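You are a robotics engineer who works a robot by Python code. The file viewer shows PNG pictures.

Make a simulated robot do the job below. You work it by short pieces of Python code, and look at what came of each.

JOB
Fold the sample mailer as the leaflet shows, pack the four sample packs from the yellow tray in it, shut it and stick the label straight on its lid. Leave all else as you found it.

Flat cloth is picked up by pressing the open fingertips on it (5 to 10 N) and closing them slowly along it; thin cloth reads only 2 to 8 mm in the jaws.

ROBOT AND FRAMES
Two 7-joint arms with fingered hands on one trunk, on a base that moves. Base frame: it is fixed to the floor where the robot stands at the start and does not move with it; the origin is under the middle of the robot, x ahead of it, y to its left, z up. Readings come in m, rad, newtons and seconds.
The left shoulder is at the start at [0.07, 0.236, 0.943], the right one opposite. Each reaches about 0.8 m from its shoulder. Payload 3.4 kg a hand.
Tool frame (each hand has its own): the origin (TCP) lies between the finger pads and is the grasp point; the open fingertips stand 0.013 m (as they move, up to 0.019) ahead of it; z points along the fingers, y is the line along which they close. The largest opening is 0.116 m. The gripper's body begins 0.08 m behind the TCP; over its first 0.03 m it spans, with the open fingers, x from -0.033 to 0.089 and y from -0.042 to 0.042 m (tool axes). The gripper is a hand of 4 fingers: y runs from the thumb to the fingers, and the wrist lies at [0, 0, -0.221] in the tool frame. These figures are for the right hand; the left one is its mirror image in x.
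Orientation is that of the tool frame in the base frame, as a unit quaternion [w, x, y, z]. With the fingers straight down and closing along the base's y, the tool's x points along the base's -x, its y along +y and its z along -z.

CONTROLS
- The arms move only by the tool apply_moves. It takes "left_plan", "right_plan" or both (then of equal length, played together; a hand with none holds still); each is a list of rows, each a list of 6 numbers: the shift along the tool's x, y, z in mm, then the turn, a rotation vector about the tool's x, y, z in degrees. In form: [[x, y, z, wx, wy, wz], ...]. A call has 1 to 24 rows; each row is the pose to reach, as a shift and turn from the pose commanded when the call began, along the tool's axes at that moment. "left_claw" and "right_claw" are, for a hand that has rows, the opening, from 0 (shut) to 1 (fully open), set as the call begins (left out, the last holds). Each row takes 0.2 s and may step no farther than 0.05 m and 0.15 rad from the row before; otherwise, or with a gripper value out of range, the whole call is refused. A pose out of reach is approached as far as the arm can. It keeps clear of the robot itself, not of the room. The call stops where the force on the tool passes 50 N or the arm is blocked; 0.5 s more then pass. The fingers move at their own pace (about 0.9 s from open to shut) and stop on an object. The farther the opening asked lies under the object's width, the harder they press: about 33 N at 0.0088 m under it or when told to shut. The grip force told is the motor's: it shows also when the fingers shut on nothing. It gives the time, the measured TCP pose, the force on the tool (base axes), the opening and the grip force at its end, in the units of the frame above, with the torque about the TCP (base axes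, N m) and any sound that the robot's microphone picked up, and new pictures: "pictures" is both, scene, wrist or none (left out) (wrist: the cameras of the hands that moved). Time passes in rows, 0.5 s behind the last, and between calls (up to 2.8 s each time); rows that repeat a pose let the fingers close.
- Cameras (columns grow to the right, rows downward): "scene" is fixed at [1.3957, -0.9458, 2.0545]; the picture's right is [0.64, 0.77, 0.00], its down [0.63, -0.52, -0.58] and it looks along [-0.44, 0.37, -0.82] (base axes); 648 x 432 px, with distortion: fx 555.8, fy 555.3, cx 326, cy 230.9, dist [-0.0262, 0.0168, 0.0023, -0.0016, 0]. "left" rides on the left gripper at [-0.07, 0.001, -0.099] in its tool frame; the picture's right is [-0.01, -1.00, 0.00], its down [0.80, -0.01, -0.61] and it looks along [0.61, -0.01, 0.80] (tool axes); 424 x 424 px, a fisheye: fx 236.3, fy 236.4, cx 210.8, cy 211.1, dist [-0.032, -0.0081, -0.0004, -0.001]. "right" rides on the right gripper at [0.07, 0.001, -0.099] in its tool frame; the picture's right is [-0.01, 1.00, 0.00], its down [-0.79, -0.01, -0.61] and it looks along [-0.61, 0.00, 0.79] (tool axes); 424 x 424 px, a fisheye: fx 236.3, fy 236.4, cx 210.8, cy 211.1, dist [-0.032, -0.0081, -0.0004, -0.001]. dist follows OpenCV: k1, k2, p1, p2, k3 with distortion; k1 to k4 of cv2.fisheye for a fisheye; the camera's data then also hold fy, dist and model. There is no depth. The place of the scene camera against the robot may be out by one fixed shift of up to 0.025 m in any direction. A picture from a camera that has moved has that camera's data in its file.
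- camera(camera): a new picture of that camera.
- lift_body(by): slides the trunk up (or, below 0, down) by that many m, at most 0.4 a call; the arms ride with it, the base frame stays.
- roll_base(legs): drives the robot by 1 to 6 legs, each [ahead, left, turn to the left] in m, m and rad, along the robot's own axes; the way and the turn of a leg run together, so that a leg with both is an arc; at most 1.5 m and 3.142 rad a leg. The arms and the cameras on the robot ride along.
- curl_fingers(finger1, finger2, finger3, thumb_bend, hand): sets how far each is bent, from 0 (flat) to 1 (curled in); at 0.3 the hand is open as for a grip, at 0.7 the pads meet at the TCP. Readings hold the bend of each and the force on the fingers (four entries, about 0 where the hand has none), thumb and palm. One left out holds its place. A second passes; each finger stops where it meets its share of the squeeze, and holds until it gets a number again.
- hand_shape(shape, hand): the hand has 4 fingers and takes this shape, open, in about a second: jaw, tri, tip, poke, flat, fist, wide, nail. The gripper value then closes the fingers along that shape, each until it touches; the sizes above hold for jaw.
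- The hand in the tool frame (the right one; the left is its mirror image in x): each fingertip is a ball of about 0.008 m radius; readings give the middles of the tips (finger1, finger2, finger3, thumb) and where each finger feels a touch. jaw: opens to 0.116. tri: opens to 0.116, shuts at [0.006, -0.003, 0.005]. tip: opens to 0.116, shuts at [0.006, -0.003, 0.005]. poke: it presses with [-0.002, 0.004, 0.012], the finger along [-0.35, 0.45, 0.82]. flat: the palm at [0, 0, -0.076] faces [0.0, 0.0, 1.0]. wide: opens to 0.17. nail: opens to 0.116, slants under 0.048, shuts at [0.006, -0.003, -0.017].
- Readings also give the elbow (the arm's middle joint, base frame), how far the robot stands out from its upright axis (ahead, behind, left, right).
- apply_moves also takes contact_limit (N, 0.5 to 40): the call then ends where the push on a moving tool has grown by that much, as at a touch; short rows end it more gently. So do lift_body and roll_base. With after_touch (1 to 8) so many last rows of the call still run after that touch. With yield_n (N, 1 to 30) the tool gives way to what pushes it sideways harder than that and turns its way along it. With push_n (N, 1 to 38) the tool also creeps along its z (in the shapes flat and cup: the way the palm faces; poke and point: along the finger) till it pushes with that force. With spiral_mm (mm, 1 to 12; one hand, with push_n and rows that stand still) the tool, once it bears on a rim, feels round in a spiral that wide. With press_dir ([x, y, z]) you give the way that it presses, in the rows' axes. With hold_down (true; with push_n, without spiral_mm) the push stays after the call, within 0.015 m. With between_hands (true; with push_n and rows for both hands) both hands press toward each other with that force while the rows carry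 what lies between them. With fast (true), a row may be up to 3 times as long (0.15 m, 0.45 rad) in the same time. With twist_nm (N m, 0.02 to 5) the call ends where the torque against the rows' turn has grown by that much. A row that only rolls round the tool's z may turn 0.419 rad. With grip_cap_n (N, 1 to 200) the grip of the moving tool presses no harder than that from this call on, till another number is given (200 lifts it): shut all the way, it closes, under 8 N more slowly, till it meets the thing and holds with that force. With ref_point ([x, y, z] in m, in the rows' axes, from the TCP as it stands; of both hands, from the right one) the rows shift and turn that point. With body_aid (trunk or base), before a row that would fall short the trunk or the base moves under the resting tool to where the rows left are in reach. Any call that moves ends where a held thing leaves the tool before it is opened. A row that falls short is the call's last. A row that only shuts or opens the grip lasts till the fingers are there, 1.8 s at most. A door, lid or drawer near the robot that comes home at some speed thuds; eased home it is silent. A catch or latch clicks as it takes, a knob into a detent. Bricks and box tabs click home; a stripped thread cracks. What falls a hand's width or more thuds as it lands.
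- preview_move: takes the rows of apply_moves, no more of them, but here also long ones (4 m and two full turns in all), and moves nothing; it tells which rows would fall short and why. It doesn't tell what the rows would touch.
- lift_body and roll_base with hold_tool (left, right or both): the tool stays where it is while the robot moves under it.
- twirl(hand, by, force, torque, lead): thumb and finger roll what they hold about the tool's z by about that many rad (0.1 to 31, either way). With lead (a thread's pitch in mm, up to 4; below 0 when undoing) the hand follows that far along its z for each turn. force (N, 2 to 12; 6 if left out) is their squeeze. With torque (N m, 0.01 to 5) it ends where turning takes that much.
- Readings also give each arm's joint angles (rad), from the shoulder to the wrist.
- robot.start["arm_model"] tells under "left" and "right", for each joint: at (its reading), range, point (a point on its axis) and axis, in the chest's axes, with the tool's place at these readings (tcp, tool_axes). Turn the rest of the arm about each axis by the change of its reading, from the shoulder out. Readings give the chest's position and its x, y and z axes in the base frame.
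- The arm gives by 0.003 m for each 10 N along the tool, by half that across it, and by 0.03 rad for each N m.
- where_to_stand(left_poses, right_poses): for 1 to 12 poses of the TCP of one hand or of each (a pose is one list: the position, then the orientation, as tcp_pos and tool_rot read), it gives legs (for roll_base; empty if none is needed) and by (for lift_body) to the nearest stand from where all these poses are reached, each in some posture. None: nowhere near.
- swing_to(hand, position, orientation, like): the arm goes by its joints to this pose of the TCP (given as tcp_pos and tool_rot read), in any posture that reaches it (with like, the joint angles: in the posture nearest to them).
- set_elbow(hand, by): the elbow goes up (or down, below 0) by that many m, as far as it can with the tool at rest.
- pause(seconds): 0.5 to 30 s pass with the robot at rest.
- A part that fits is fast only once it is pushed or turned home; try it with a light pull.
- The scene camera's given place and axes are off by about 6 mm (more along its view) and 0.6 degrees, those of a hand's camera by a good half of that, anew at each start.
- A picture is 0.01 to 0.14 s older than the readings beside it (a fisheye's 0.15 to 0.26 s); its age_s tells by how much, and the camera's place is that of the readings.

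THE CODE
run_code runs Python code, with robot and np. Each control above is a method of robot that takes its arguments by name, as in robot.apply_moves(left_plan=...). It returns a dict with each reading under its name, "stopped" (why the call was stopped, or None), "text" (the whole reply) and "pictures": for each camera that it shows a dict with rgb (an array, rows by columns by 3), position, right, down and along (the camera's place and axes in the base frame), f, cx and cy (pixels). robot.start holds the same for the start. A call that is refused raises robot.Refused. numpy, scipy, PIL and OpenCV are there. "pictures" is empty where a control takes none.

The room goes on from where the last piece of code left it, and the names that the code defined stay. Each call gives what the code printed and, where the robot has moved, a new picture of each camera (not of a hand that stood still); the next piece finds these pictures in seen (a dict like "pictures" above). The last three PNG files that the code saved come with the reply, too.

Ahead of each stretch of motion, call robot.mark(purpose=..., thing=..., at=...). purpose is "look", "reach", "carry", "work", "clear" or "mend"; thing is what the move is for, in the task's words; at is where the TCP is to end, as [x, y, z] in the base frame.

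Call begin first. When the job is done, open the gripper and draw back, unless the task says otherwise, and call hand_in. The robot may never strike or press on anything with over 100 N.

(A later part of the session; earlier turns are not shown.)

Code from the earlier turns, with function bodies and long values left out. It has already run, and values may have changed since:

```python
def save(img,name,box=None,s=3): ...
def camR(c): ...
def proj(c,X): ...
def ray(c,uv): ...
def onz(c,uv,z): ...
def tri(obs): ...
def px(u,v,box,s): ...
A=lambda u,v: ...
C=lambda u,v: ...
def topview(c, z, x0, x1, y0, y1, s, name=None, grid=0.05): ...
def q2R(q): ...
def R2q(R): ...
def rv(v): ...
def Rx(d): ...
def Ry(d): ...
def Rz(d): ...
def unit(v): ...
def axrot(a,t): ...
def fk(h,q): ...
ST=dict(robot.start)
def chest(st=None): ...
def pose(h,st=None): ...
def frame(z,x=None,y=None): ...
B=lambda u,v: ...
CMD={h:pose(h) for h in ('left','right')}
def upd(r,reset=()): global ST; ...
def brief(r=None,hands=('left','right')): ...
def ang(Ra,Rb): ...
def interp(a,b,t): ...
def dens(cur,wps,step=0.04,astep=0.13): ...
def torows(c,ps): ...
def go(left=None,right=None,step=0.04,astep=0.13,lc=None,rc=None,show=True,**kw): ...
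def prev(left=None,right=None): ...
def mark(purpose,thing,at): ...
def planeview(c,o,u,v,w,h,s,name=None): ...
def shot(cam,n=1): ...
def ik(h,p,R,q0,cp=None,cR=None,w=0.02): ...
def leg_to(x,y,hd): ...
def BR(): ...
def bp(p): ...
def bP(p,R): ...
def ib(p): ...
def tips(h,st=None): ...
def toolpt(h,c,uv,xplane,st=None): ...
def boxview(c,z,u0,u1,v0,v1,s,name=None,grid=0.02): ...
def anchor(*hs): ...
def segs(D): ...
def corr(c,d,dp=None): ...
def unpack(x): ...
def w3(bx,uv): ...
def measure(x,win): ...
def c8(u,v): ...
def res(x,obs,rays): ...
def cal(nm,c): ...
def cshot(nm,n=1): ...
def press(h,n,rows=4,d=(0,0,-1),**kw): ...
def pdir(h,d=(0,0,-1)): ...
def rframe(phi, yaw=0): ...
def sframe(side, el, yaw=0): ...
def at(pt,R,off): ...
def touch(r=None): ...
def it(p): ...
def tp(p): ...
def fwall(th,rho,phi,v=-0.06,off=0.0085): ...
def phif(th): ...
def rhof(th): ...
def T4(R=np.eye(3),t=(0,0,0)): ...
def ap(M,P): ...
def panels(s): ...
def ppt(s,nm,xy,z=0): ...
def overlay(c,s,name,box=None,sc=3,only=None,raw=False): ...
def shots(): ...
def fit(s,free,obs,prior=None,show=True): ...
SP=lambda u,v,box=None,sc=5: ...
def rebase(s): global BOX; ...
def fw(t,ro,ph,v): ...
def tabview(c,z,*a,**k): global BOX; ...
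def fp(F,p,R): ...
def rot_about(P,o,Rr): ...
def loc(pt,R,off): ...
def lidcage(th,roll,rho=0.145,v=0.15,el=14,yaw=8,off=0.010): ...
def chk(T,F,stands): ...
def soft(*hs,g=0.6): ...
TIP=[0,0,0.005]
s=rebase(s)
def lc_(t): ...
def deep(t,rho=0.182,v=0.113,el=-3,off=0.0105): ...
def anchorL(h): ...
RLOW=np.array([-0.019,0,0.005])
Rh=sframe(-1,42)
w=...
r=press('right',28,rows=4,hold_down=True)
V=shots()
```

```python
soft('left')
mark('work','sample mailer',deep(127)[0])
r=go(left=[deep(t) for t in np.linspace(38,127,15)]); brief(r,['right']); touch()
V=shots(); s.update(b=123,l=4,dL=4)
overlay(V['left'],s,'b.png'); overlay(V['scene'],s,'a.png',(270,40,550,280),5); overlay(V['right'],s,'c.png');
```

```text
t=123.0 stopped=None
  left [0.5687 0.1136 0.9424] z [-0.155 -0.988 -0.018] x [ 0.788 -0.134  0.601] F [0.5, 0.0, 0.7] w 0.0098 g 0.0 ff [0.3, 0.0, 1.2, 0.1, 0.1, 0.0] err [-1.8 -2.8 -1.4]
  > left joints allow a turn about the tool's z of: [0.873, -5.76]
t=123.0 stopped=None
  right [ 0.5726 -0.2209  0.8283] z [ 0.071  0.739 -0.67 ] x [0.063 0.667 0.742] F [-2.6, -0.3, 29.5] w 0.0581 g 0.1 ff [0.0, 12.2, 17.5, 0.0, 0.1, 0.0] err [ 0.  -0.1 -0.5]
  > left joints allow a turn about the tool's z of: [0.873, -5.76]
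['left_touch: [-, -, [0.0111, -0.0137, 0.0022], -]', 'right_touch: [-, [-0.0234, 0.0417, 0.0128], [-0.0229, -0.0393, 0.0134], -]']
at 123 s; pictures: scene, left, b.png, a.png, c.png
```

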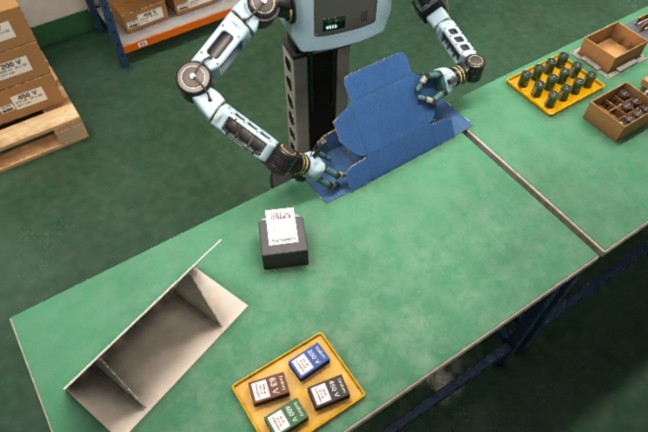

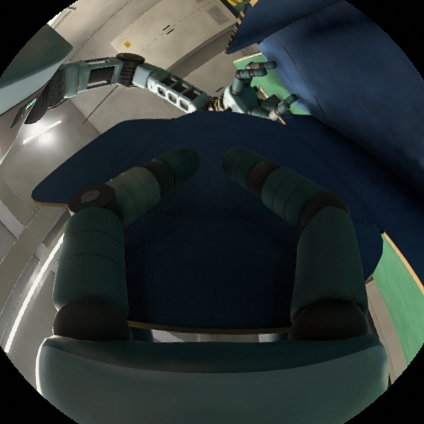

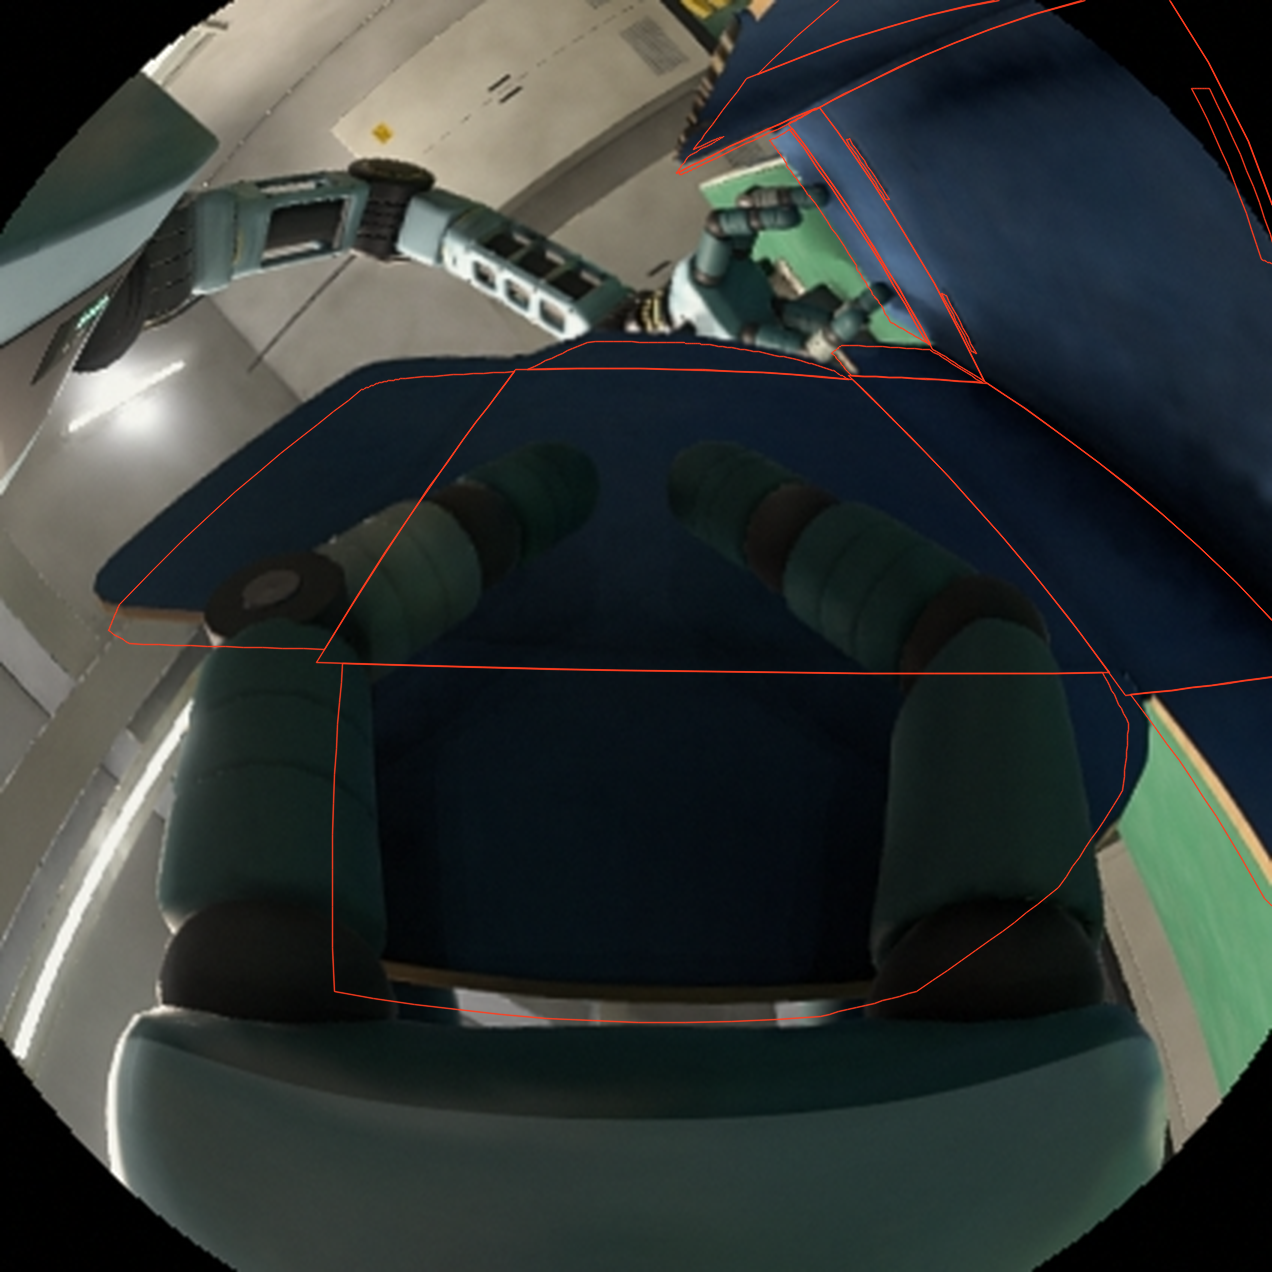

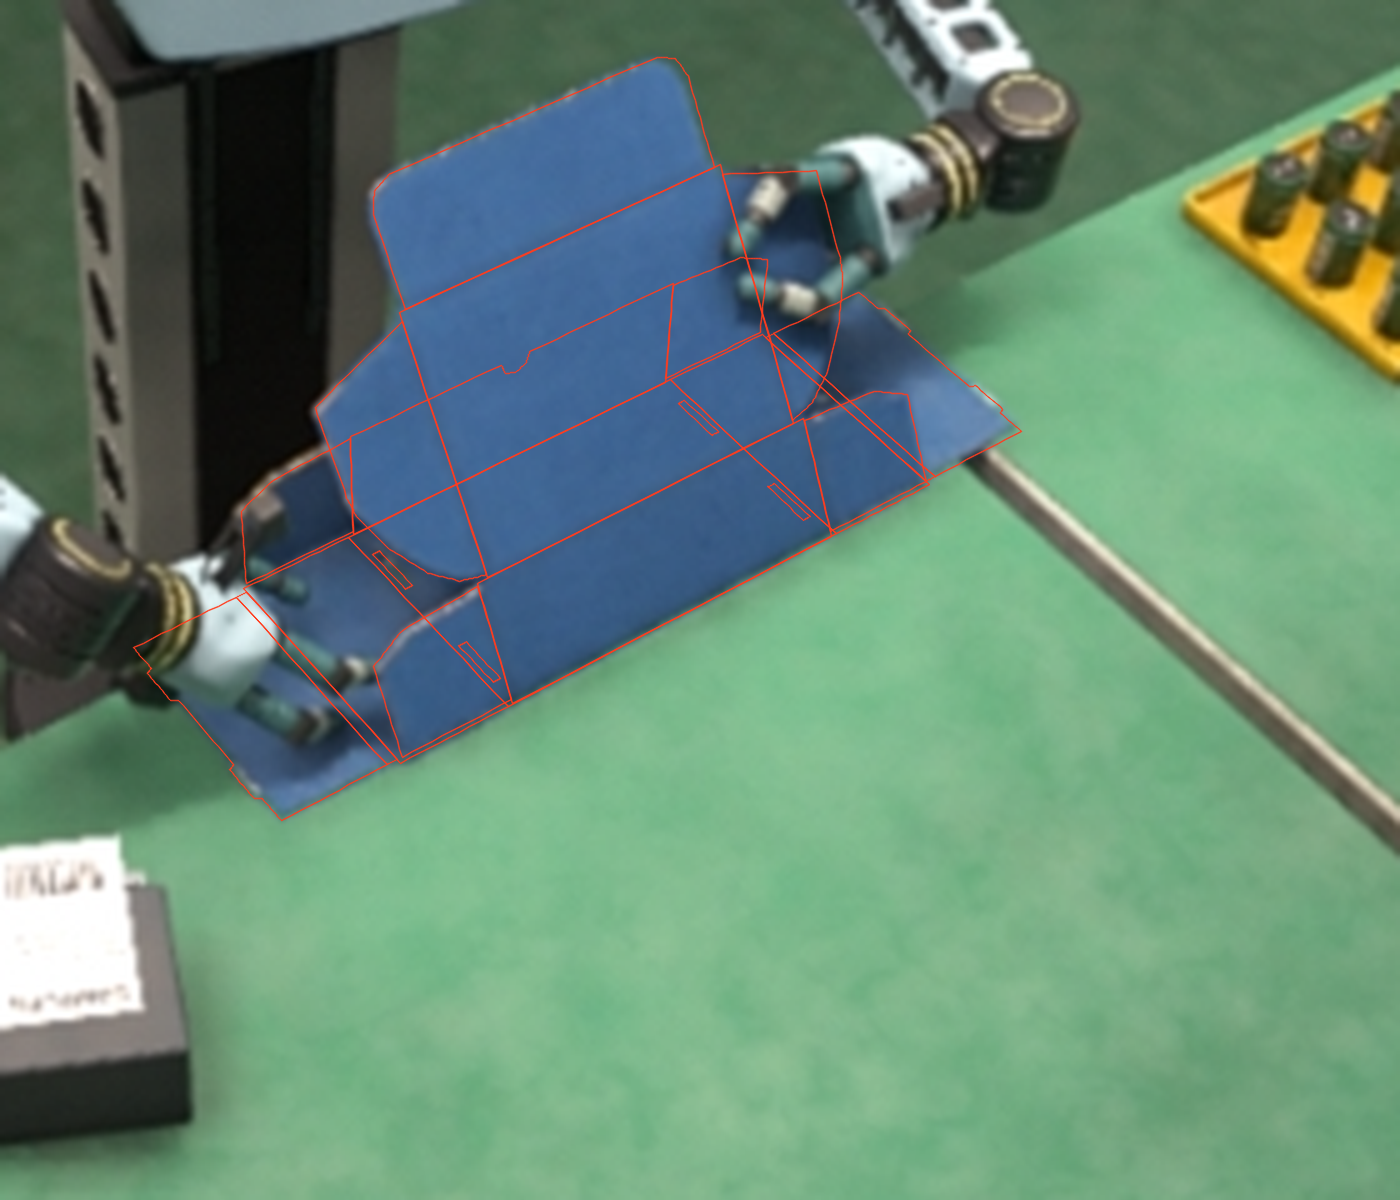

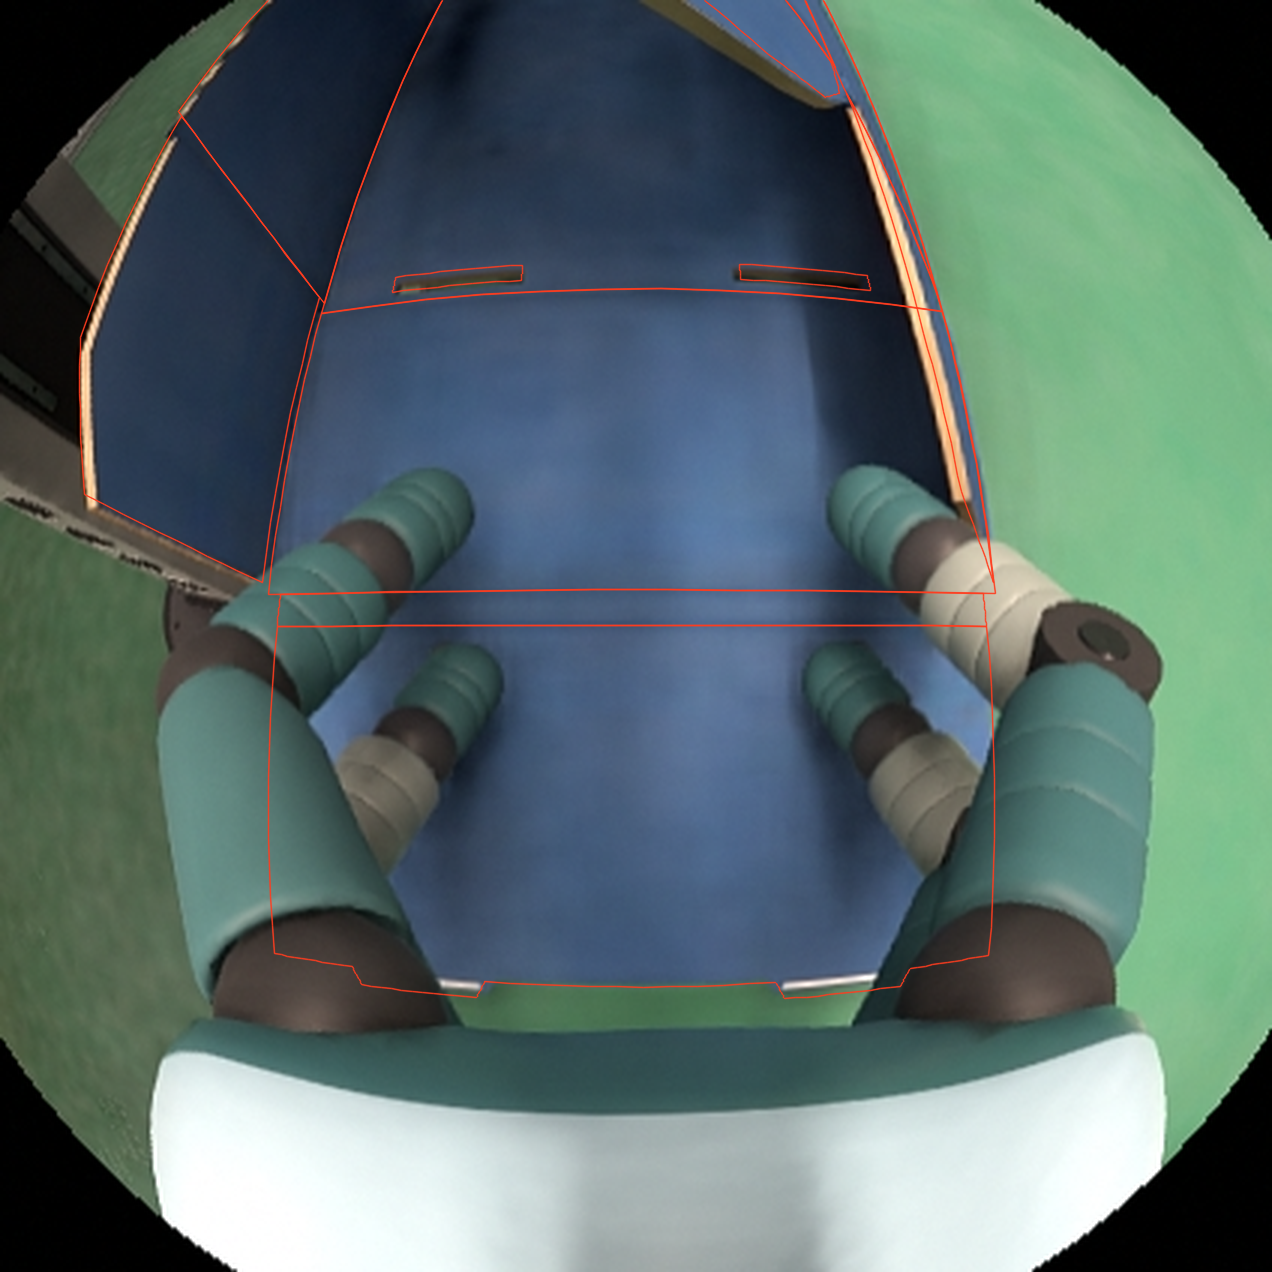

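```python
soft('left')
mark('work','sample mailer',deep(84)[0])
r=go(left=[deep(t) for t in (129,131,131,125,118,111,104,97,90,84)]); brief(r,['right']); touch()
V=shots(); s.update(b=86,l=0,dL=4)
overlay(V['left'],s,'b.png'); overlay(V['scene'],s,'a.png',(270,40,550,280),5); overlay(V['right'],s,'c.png');
```

```text
t=125.6 stopped=None
  left [0.6992 0.1045 0.9842] z [-0.15  -0.988  0.023] x [ 0.982 -0.151 -0.11 ] F [0.3, 0.7, -0.5] w 0.0099 g 0.0 ff [0.1, 0.1, 0.1, 0.0, 0.0, 0.0] err [ 2.4  0.7 -1.1]
  > left joints allow a turn about the tool's z of: [1.745, -4.712]
t=125.6 stopped=None
  right [ 0.5734 -0.221   0.8295] z [ 0.069  0.739 -0.67 ] x [0.064 0.667 0.742] F [-2.0, 0.3, 29.7] w 0.0581 g 0.0 ff [0.1, 11.9, 17.6, 0.0, 0.0, 0.1] err [ 0.8 -0.2  0.7]
  > left joints allow a turn about the tool's z of: [1.745, -4.712]
['right_touch: [-, [-0.0232, 0.0396, 0.0131], [-0.0238, -0.0412, 0.0131], -]']
at 126 s; pictures: scene, left, b.png, a.png, c.png
```

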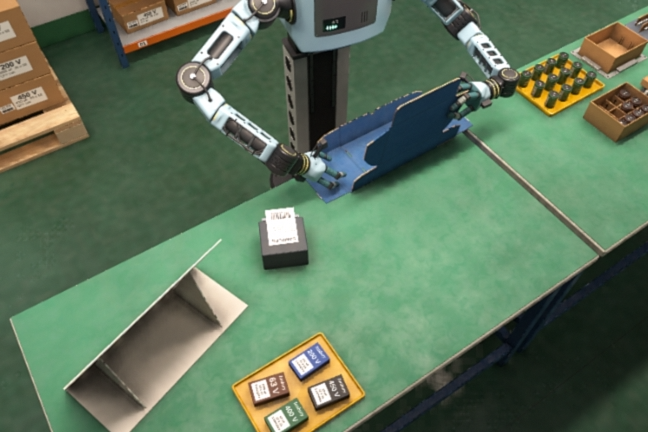

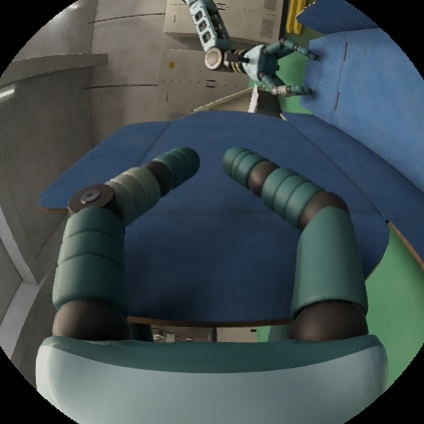

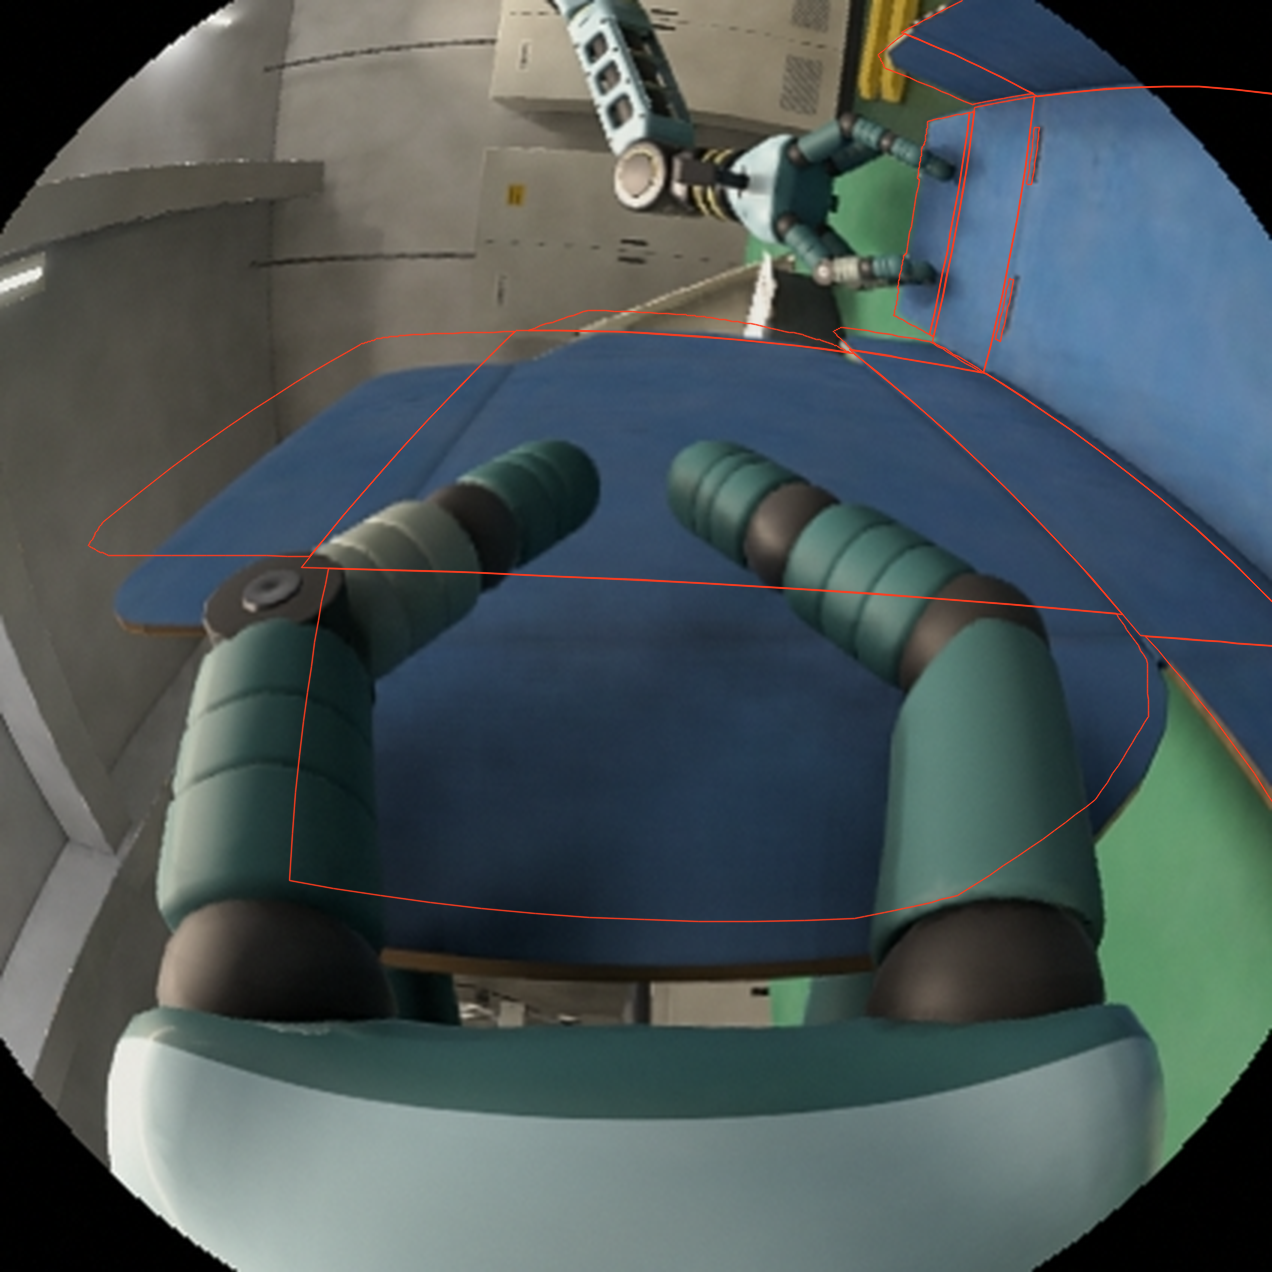

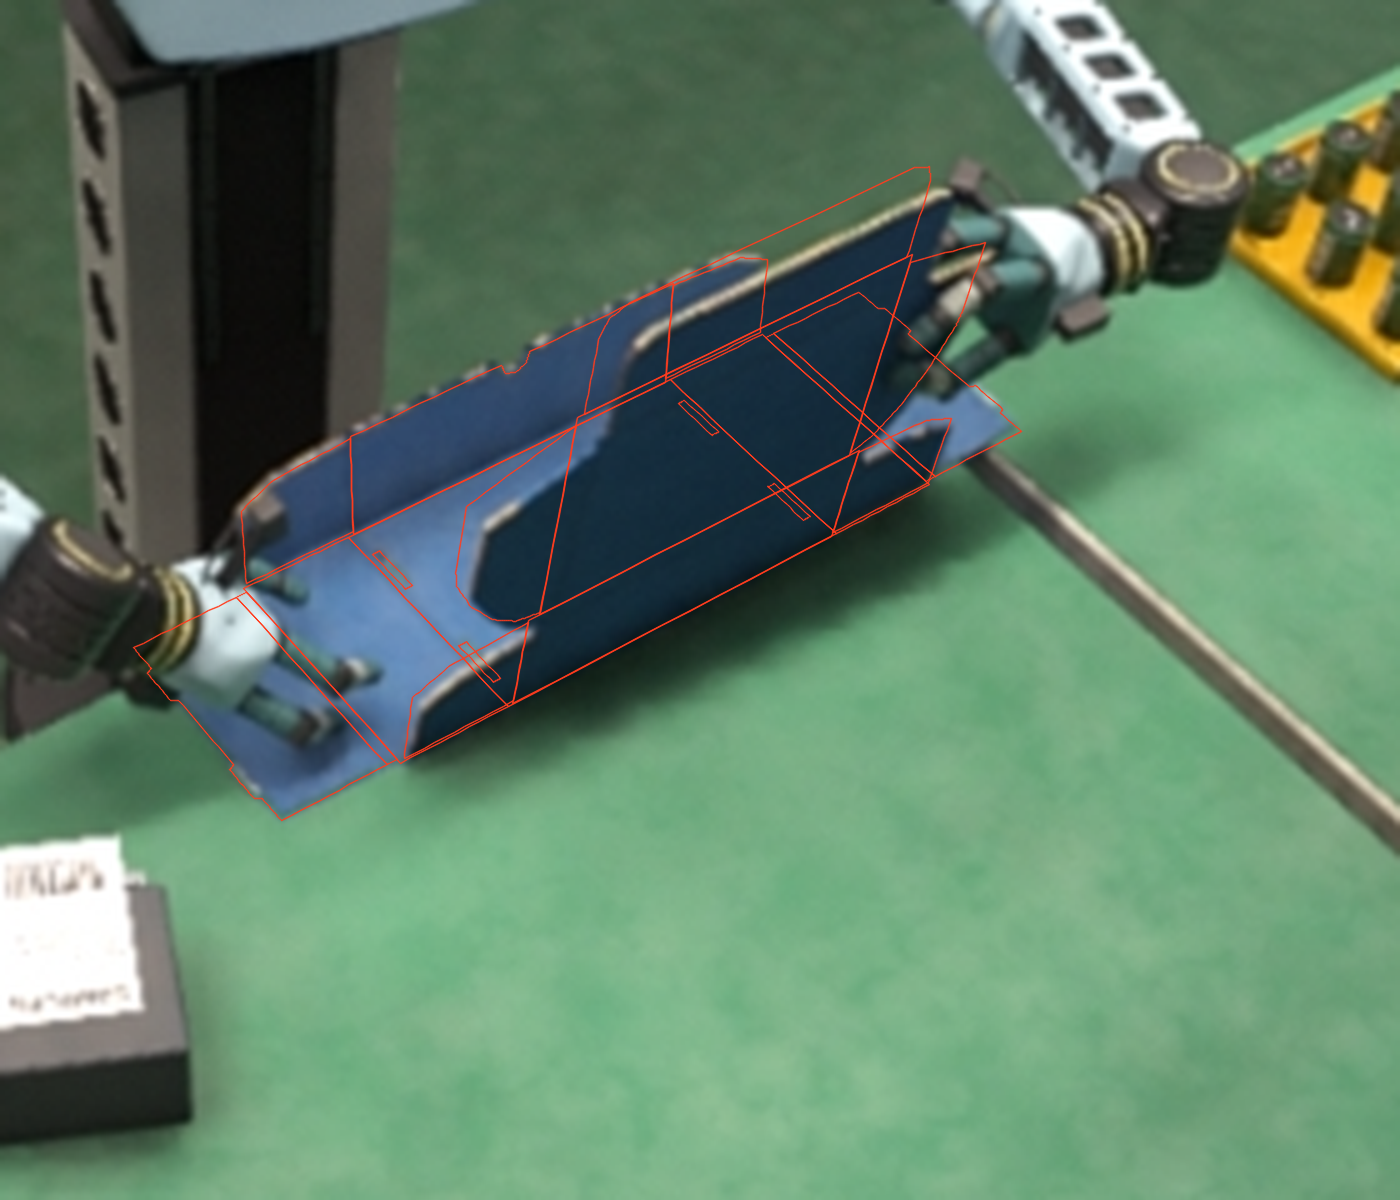

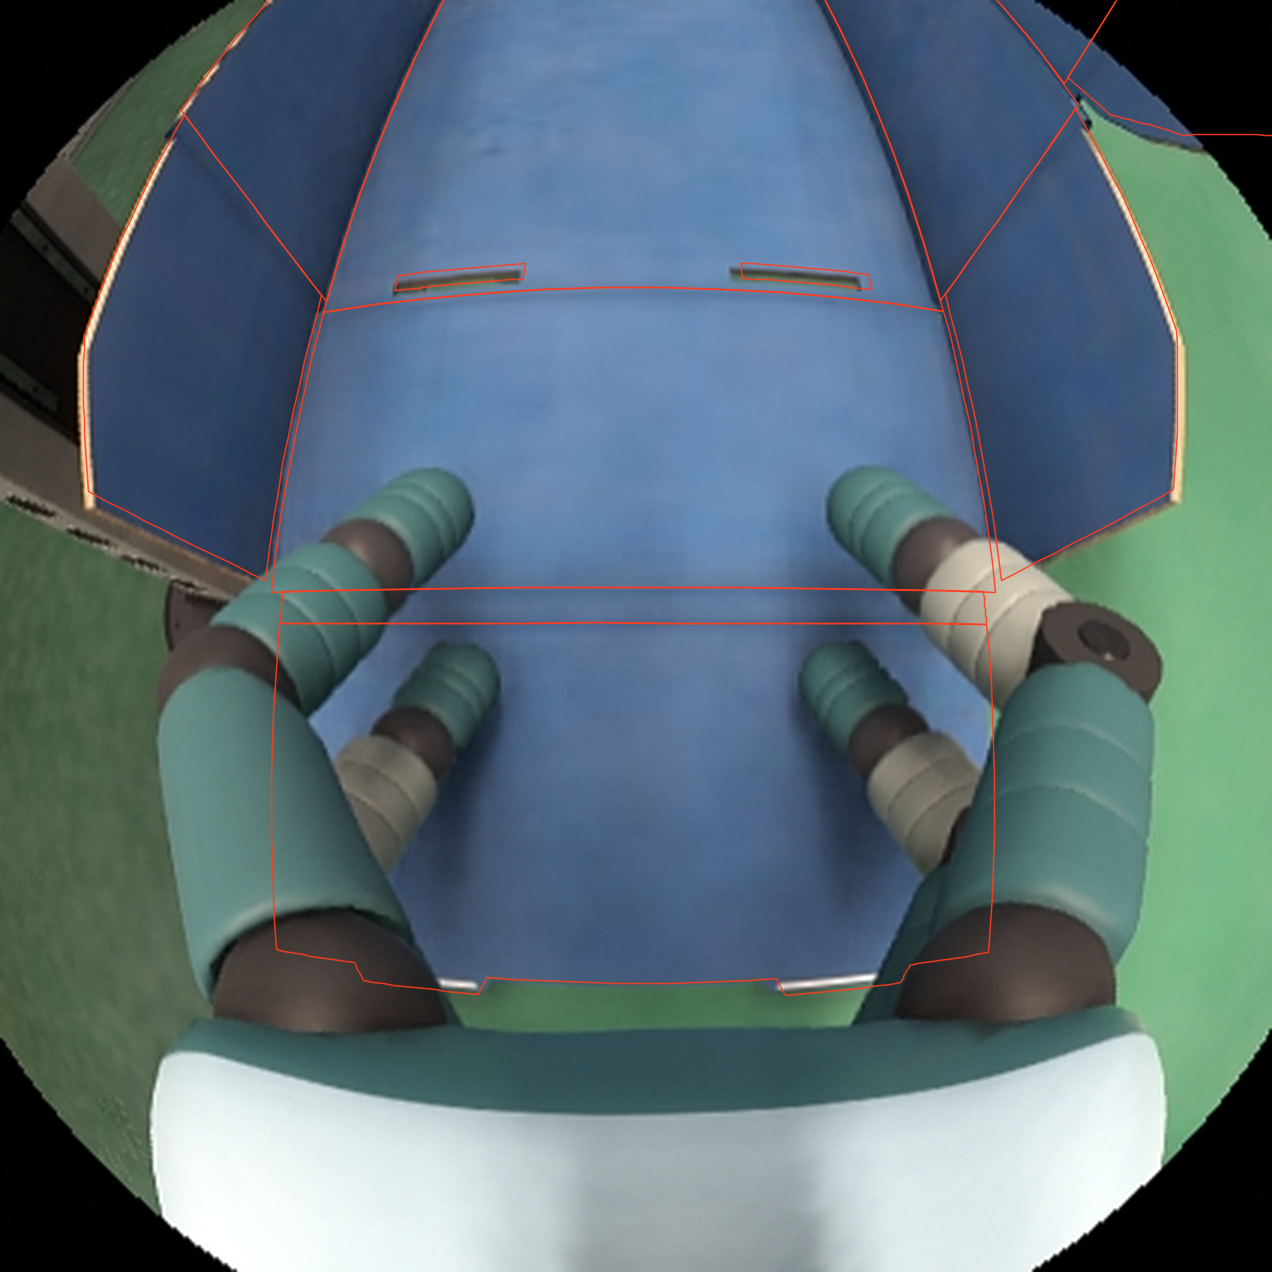

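```python
s.update(b=84,l=0,dL=3,f=84.5)
def eframe(side,e,psi):
    e=np.radians(e); p=np.radians(psi)
    return frame([np.cos(e)*np.sin(p),-side*np.cos(e)*np.cos(p),-np.sin(e)],x=[side*np.cos(p),np.sin(p),0])
TIPS0=np.array([[x_,y_,0.005] for x_ in(.019,-.019) for y_ in(.009,-.009)])
def earpose(nm,al,psi,e=38,h=0.036,rho=0.055,off=0.0103):
    side=1 if nm[1]=='L' else -1; sg={'fR':1,'fL':-1,'bL':1,'bR':-1}[nm]
    M=panels(dict(s,**{nm:al}))[nm][0]; R=BR()@eframe(side,e,psi)
    tl=(TIPS0@R.T)@M[:3,:3]; c=tl.mean(0)
    return (ap(M,[rho-c[0],-sg*h-c[1],-off-tl[:,2].max()]),R)
soft('left')
def psib(al): return np.interp(al,[0,60,135],[-4,0,10])
def rhob(al): return np.interp(al,[0,50,90,135],[0.066,0.058,0.053,0.058])
def eb(nm,al,**k): return earpose(nm,al,psib(al),rho=rhob(al),**k)
w=[deep(84,v=0.205),bP(*loc([0.125,0.215,0.10],eframe(1,22,-2),TIP)),eb('bL',0,off=0.018)]
prev(left=w+[eb('bL',a_) for a_ in(0,45,90,131)])
mark('reach','sample mailer',w[-1][0])
r=go(left=w,rc=None,lc=0.02,step=0.03,astep=0.11); touch(); print([ib(t) for t in tips('left')])
V=shots(); overlay(V['left'],s,'b.png');overlay(V['scene'],s,'a.png',(270,40,550,280),5);
```

```text
every row is in reach
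left fingertips at the last pose, as now bent (base frame): [[0.612, 0.087, 0.855], [0.65, 0.09, 0.856], [0.649, 0.106, 0.834], [0.611, 0.103, 0.835]]
t=129.2 stopped=None
  left [0.737  0.1763 0.8384] z [-0.126 -0.776 -0.617] x [ 0.986 -0.164  0.004] F [-0.1, -0.8, 0.8] w 0.0013 g 0.0 ff [0.0, 0.0, 0.0, 0.1, 0.0, 0.1] err [ 1.9  0.1 -0. ]
  > left joints allow a turn about the tool's z of: [1.396, -4.712]
['right_touch: [-, [-0.023, 0.0411, 0.0132], [-0.0226, -0.0408, 0.0134], -]']
[array([0.1075, 0.1869, 0.0404]), array([0.1456, 0.184 , 0.0415]), array([0.1463, 0.1951, 0.0265]), array([0.1079, 0.1973, 0.0262])]
at 129 s; pictures: scene, left, b.png, a.png
```

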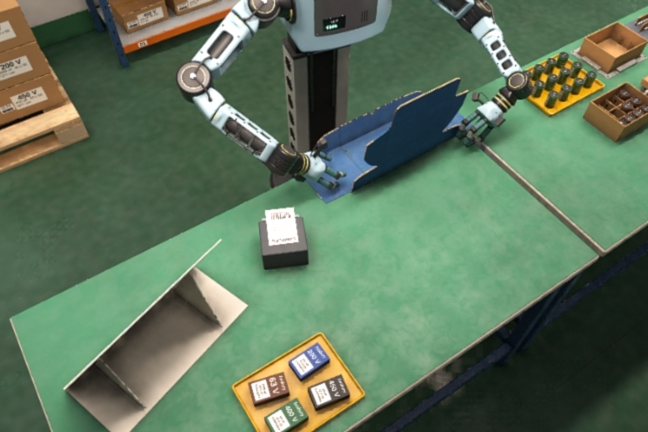

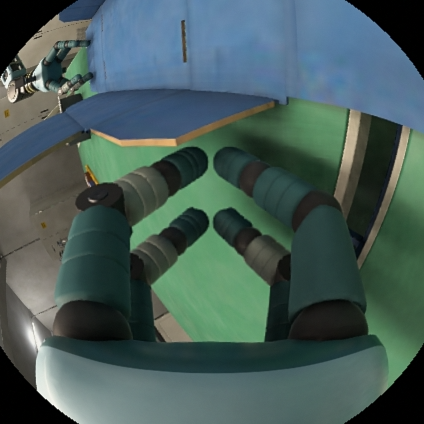

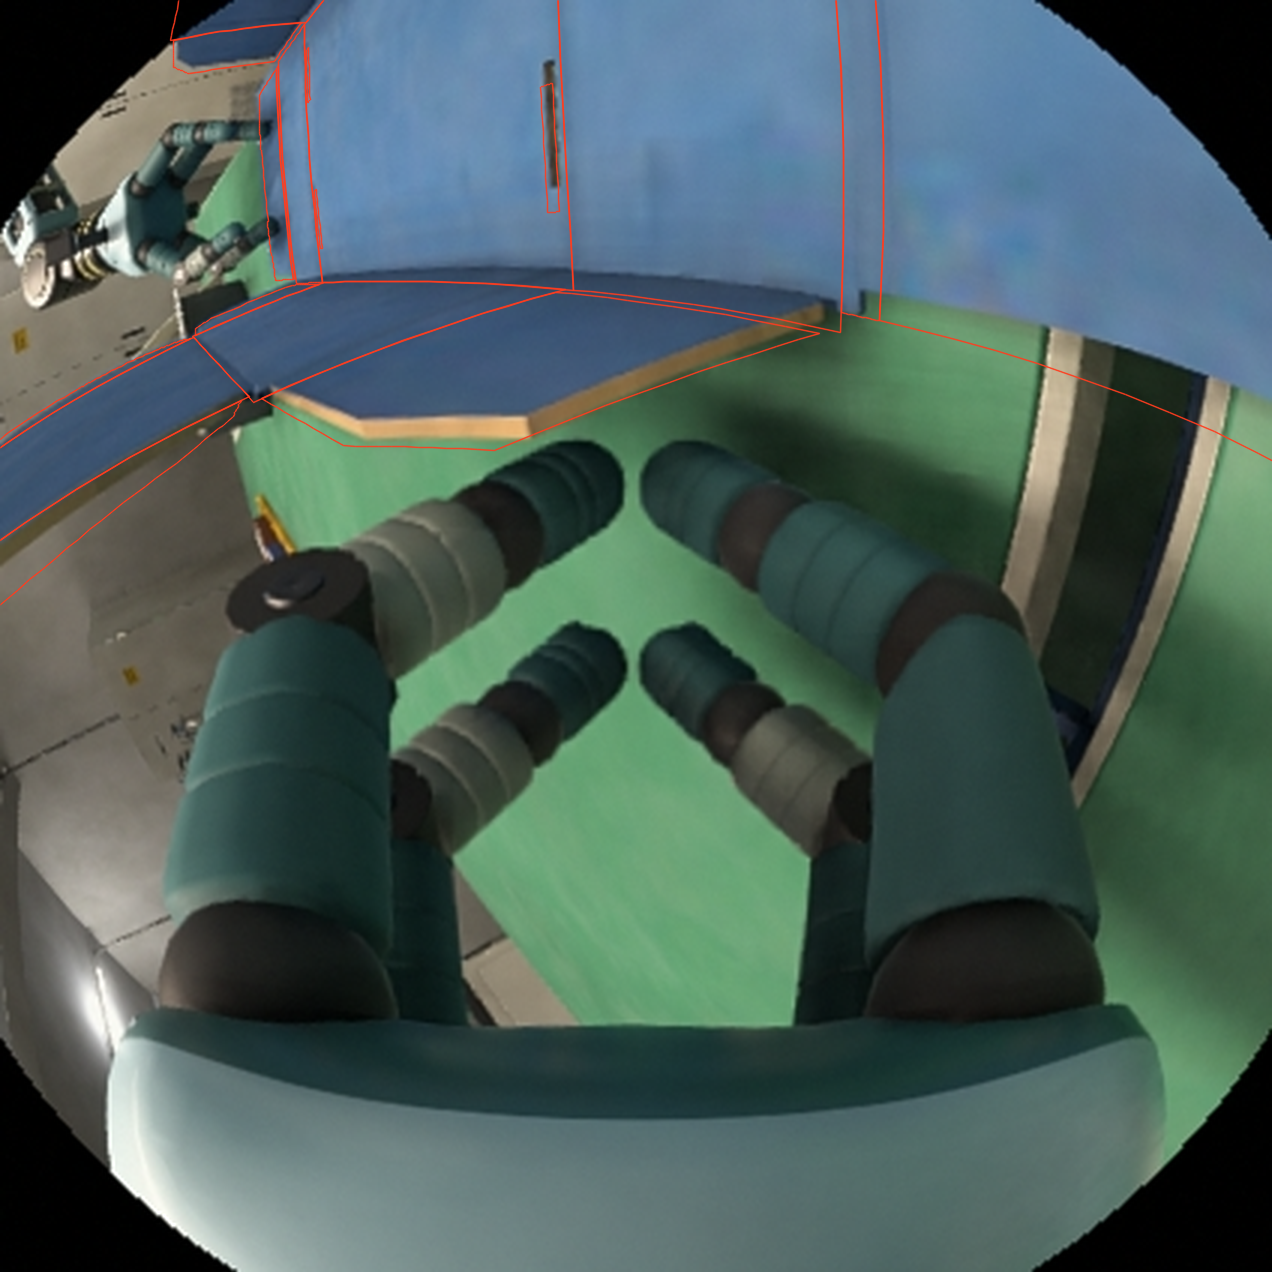

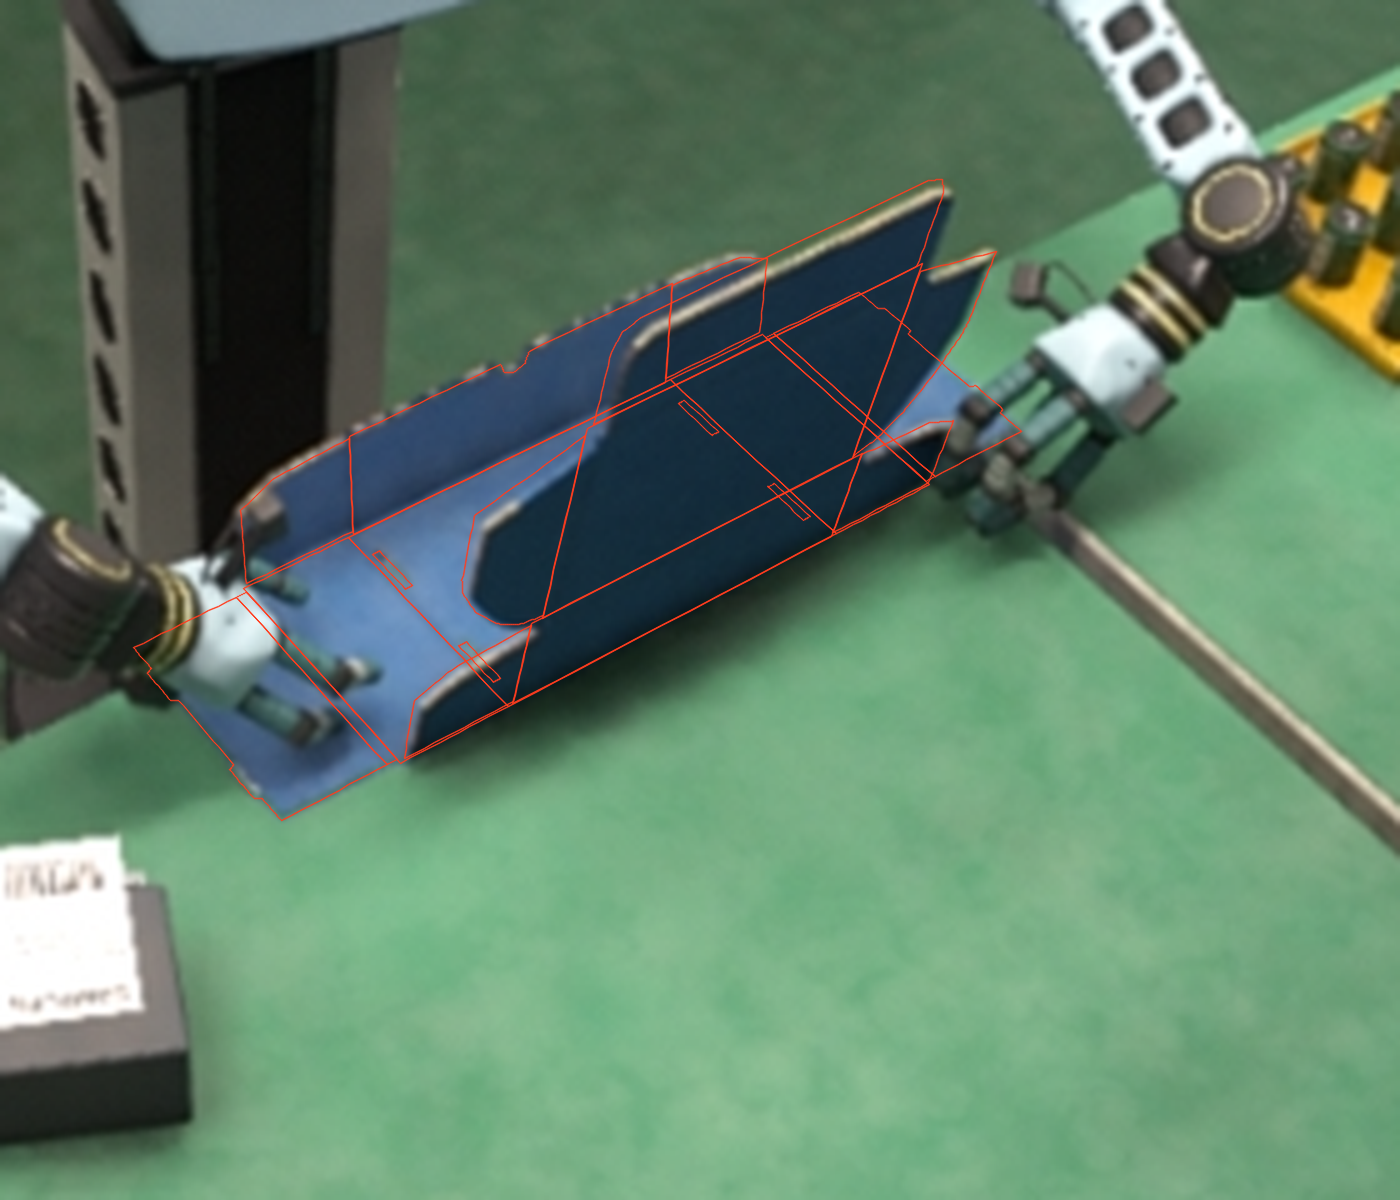

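```python
soft('left'); s.update(u=-0.004,v=0.001)
mark('work','sample mailer',eb('bL',131)[0])
r=go(left=[eb('bL',a_) for a_ in np.linspace(0,131,15)]); brief(r,['right']); touch()
Vover=shots(); 
overlay(Vover['left'],dict(s,bL=131),'a.png'); overlay(Vover['right'],dict(s,bL=131),'b.png');overlay(Vover['scene'],dict(s,bL=131),'c.png',(270,40,550,280),5);
```

```text
t=133.4 stopped=None
  left [0.6269 0.1024 0.8498] z [ 0.055 -0.789 -0.612] x [0.998 0.065 0.006] F [0.2, 0.3, -0.9] w 0.0022 g 0.0 ff [0.1, 1.2, 0.0, 0.0, 0.0, 0.1] err [1.5 0.1 1.2]
  > left joints allow a turn about the tool's z of: [1.92, -4.014]
t=133.4 stopped=None
  right [ 0.573  -0.221   0.8295] z [ 0.069  0.739 -0.67 ] x [0.064 0.667 0.742] F [-2.8, -0.1, 26.8] w 0.0581 g 0.0 ff [0.1, 11.3, 15.8, 0.0, 0.1, 0.0] err [ 0.4 -0.2  0.7]
  > left joints allow a turn about the tool's z of: [1.92, -4.014]
['left_touch: [-, [0.0228, 0.0111, 0.0141], -, -]', 'right_touch: [-, [-0.0232, 0.0412, 0.0135], [-0.0231, -0.0399, 0.0127], -]']
at 133 s; pictures: scene, left, a.png, b.png, c.png
```

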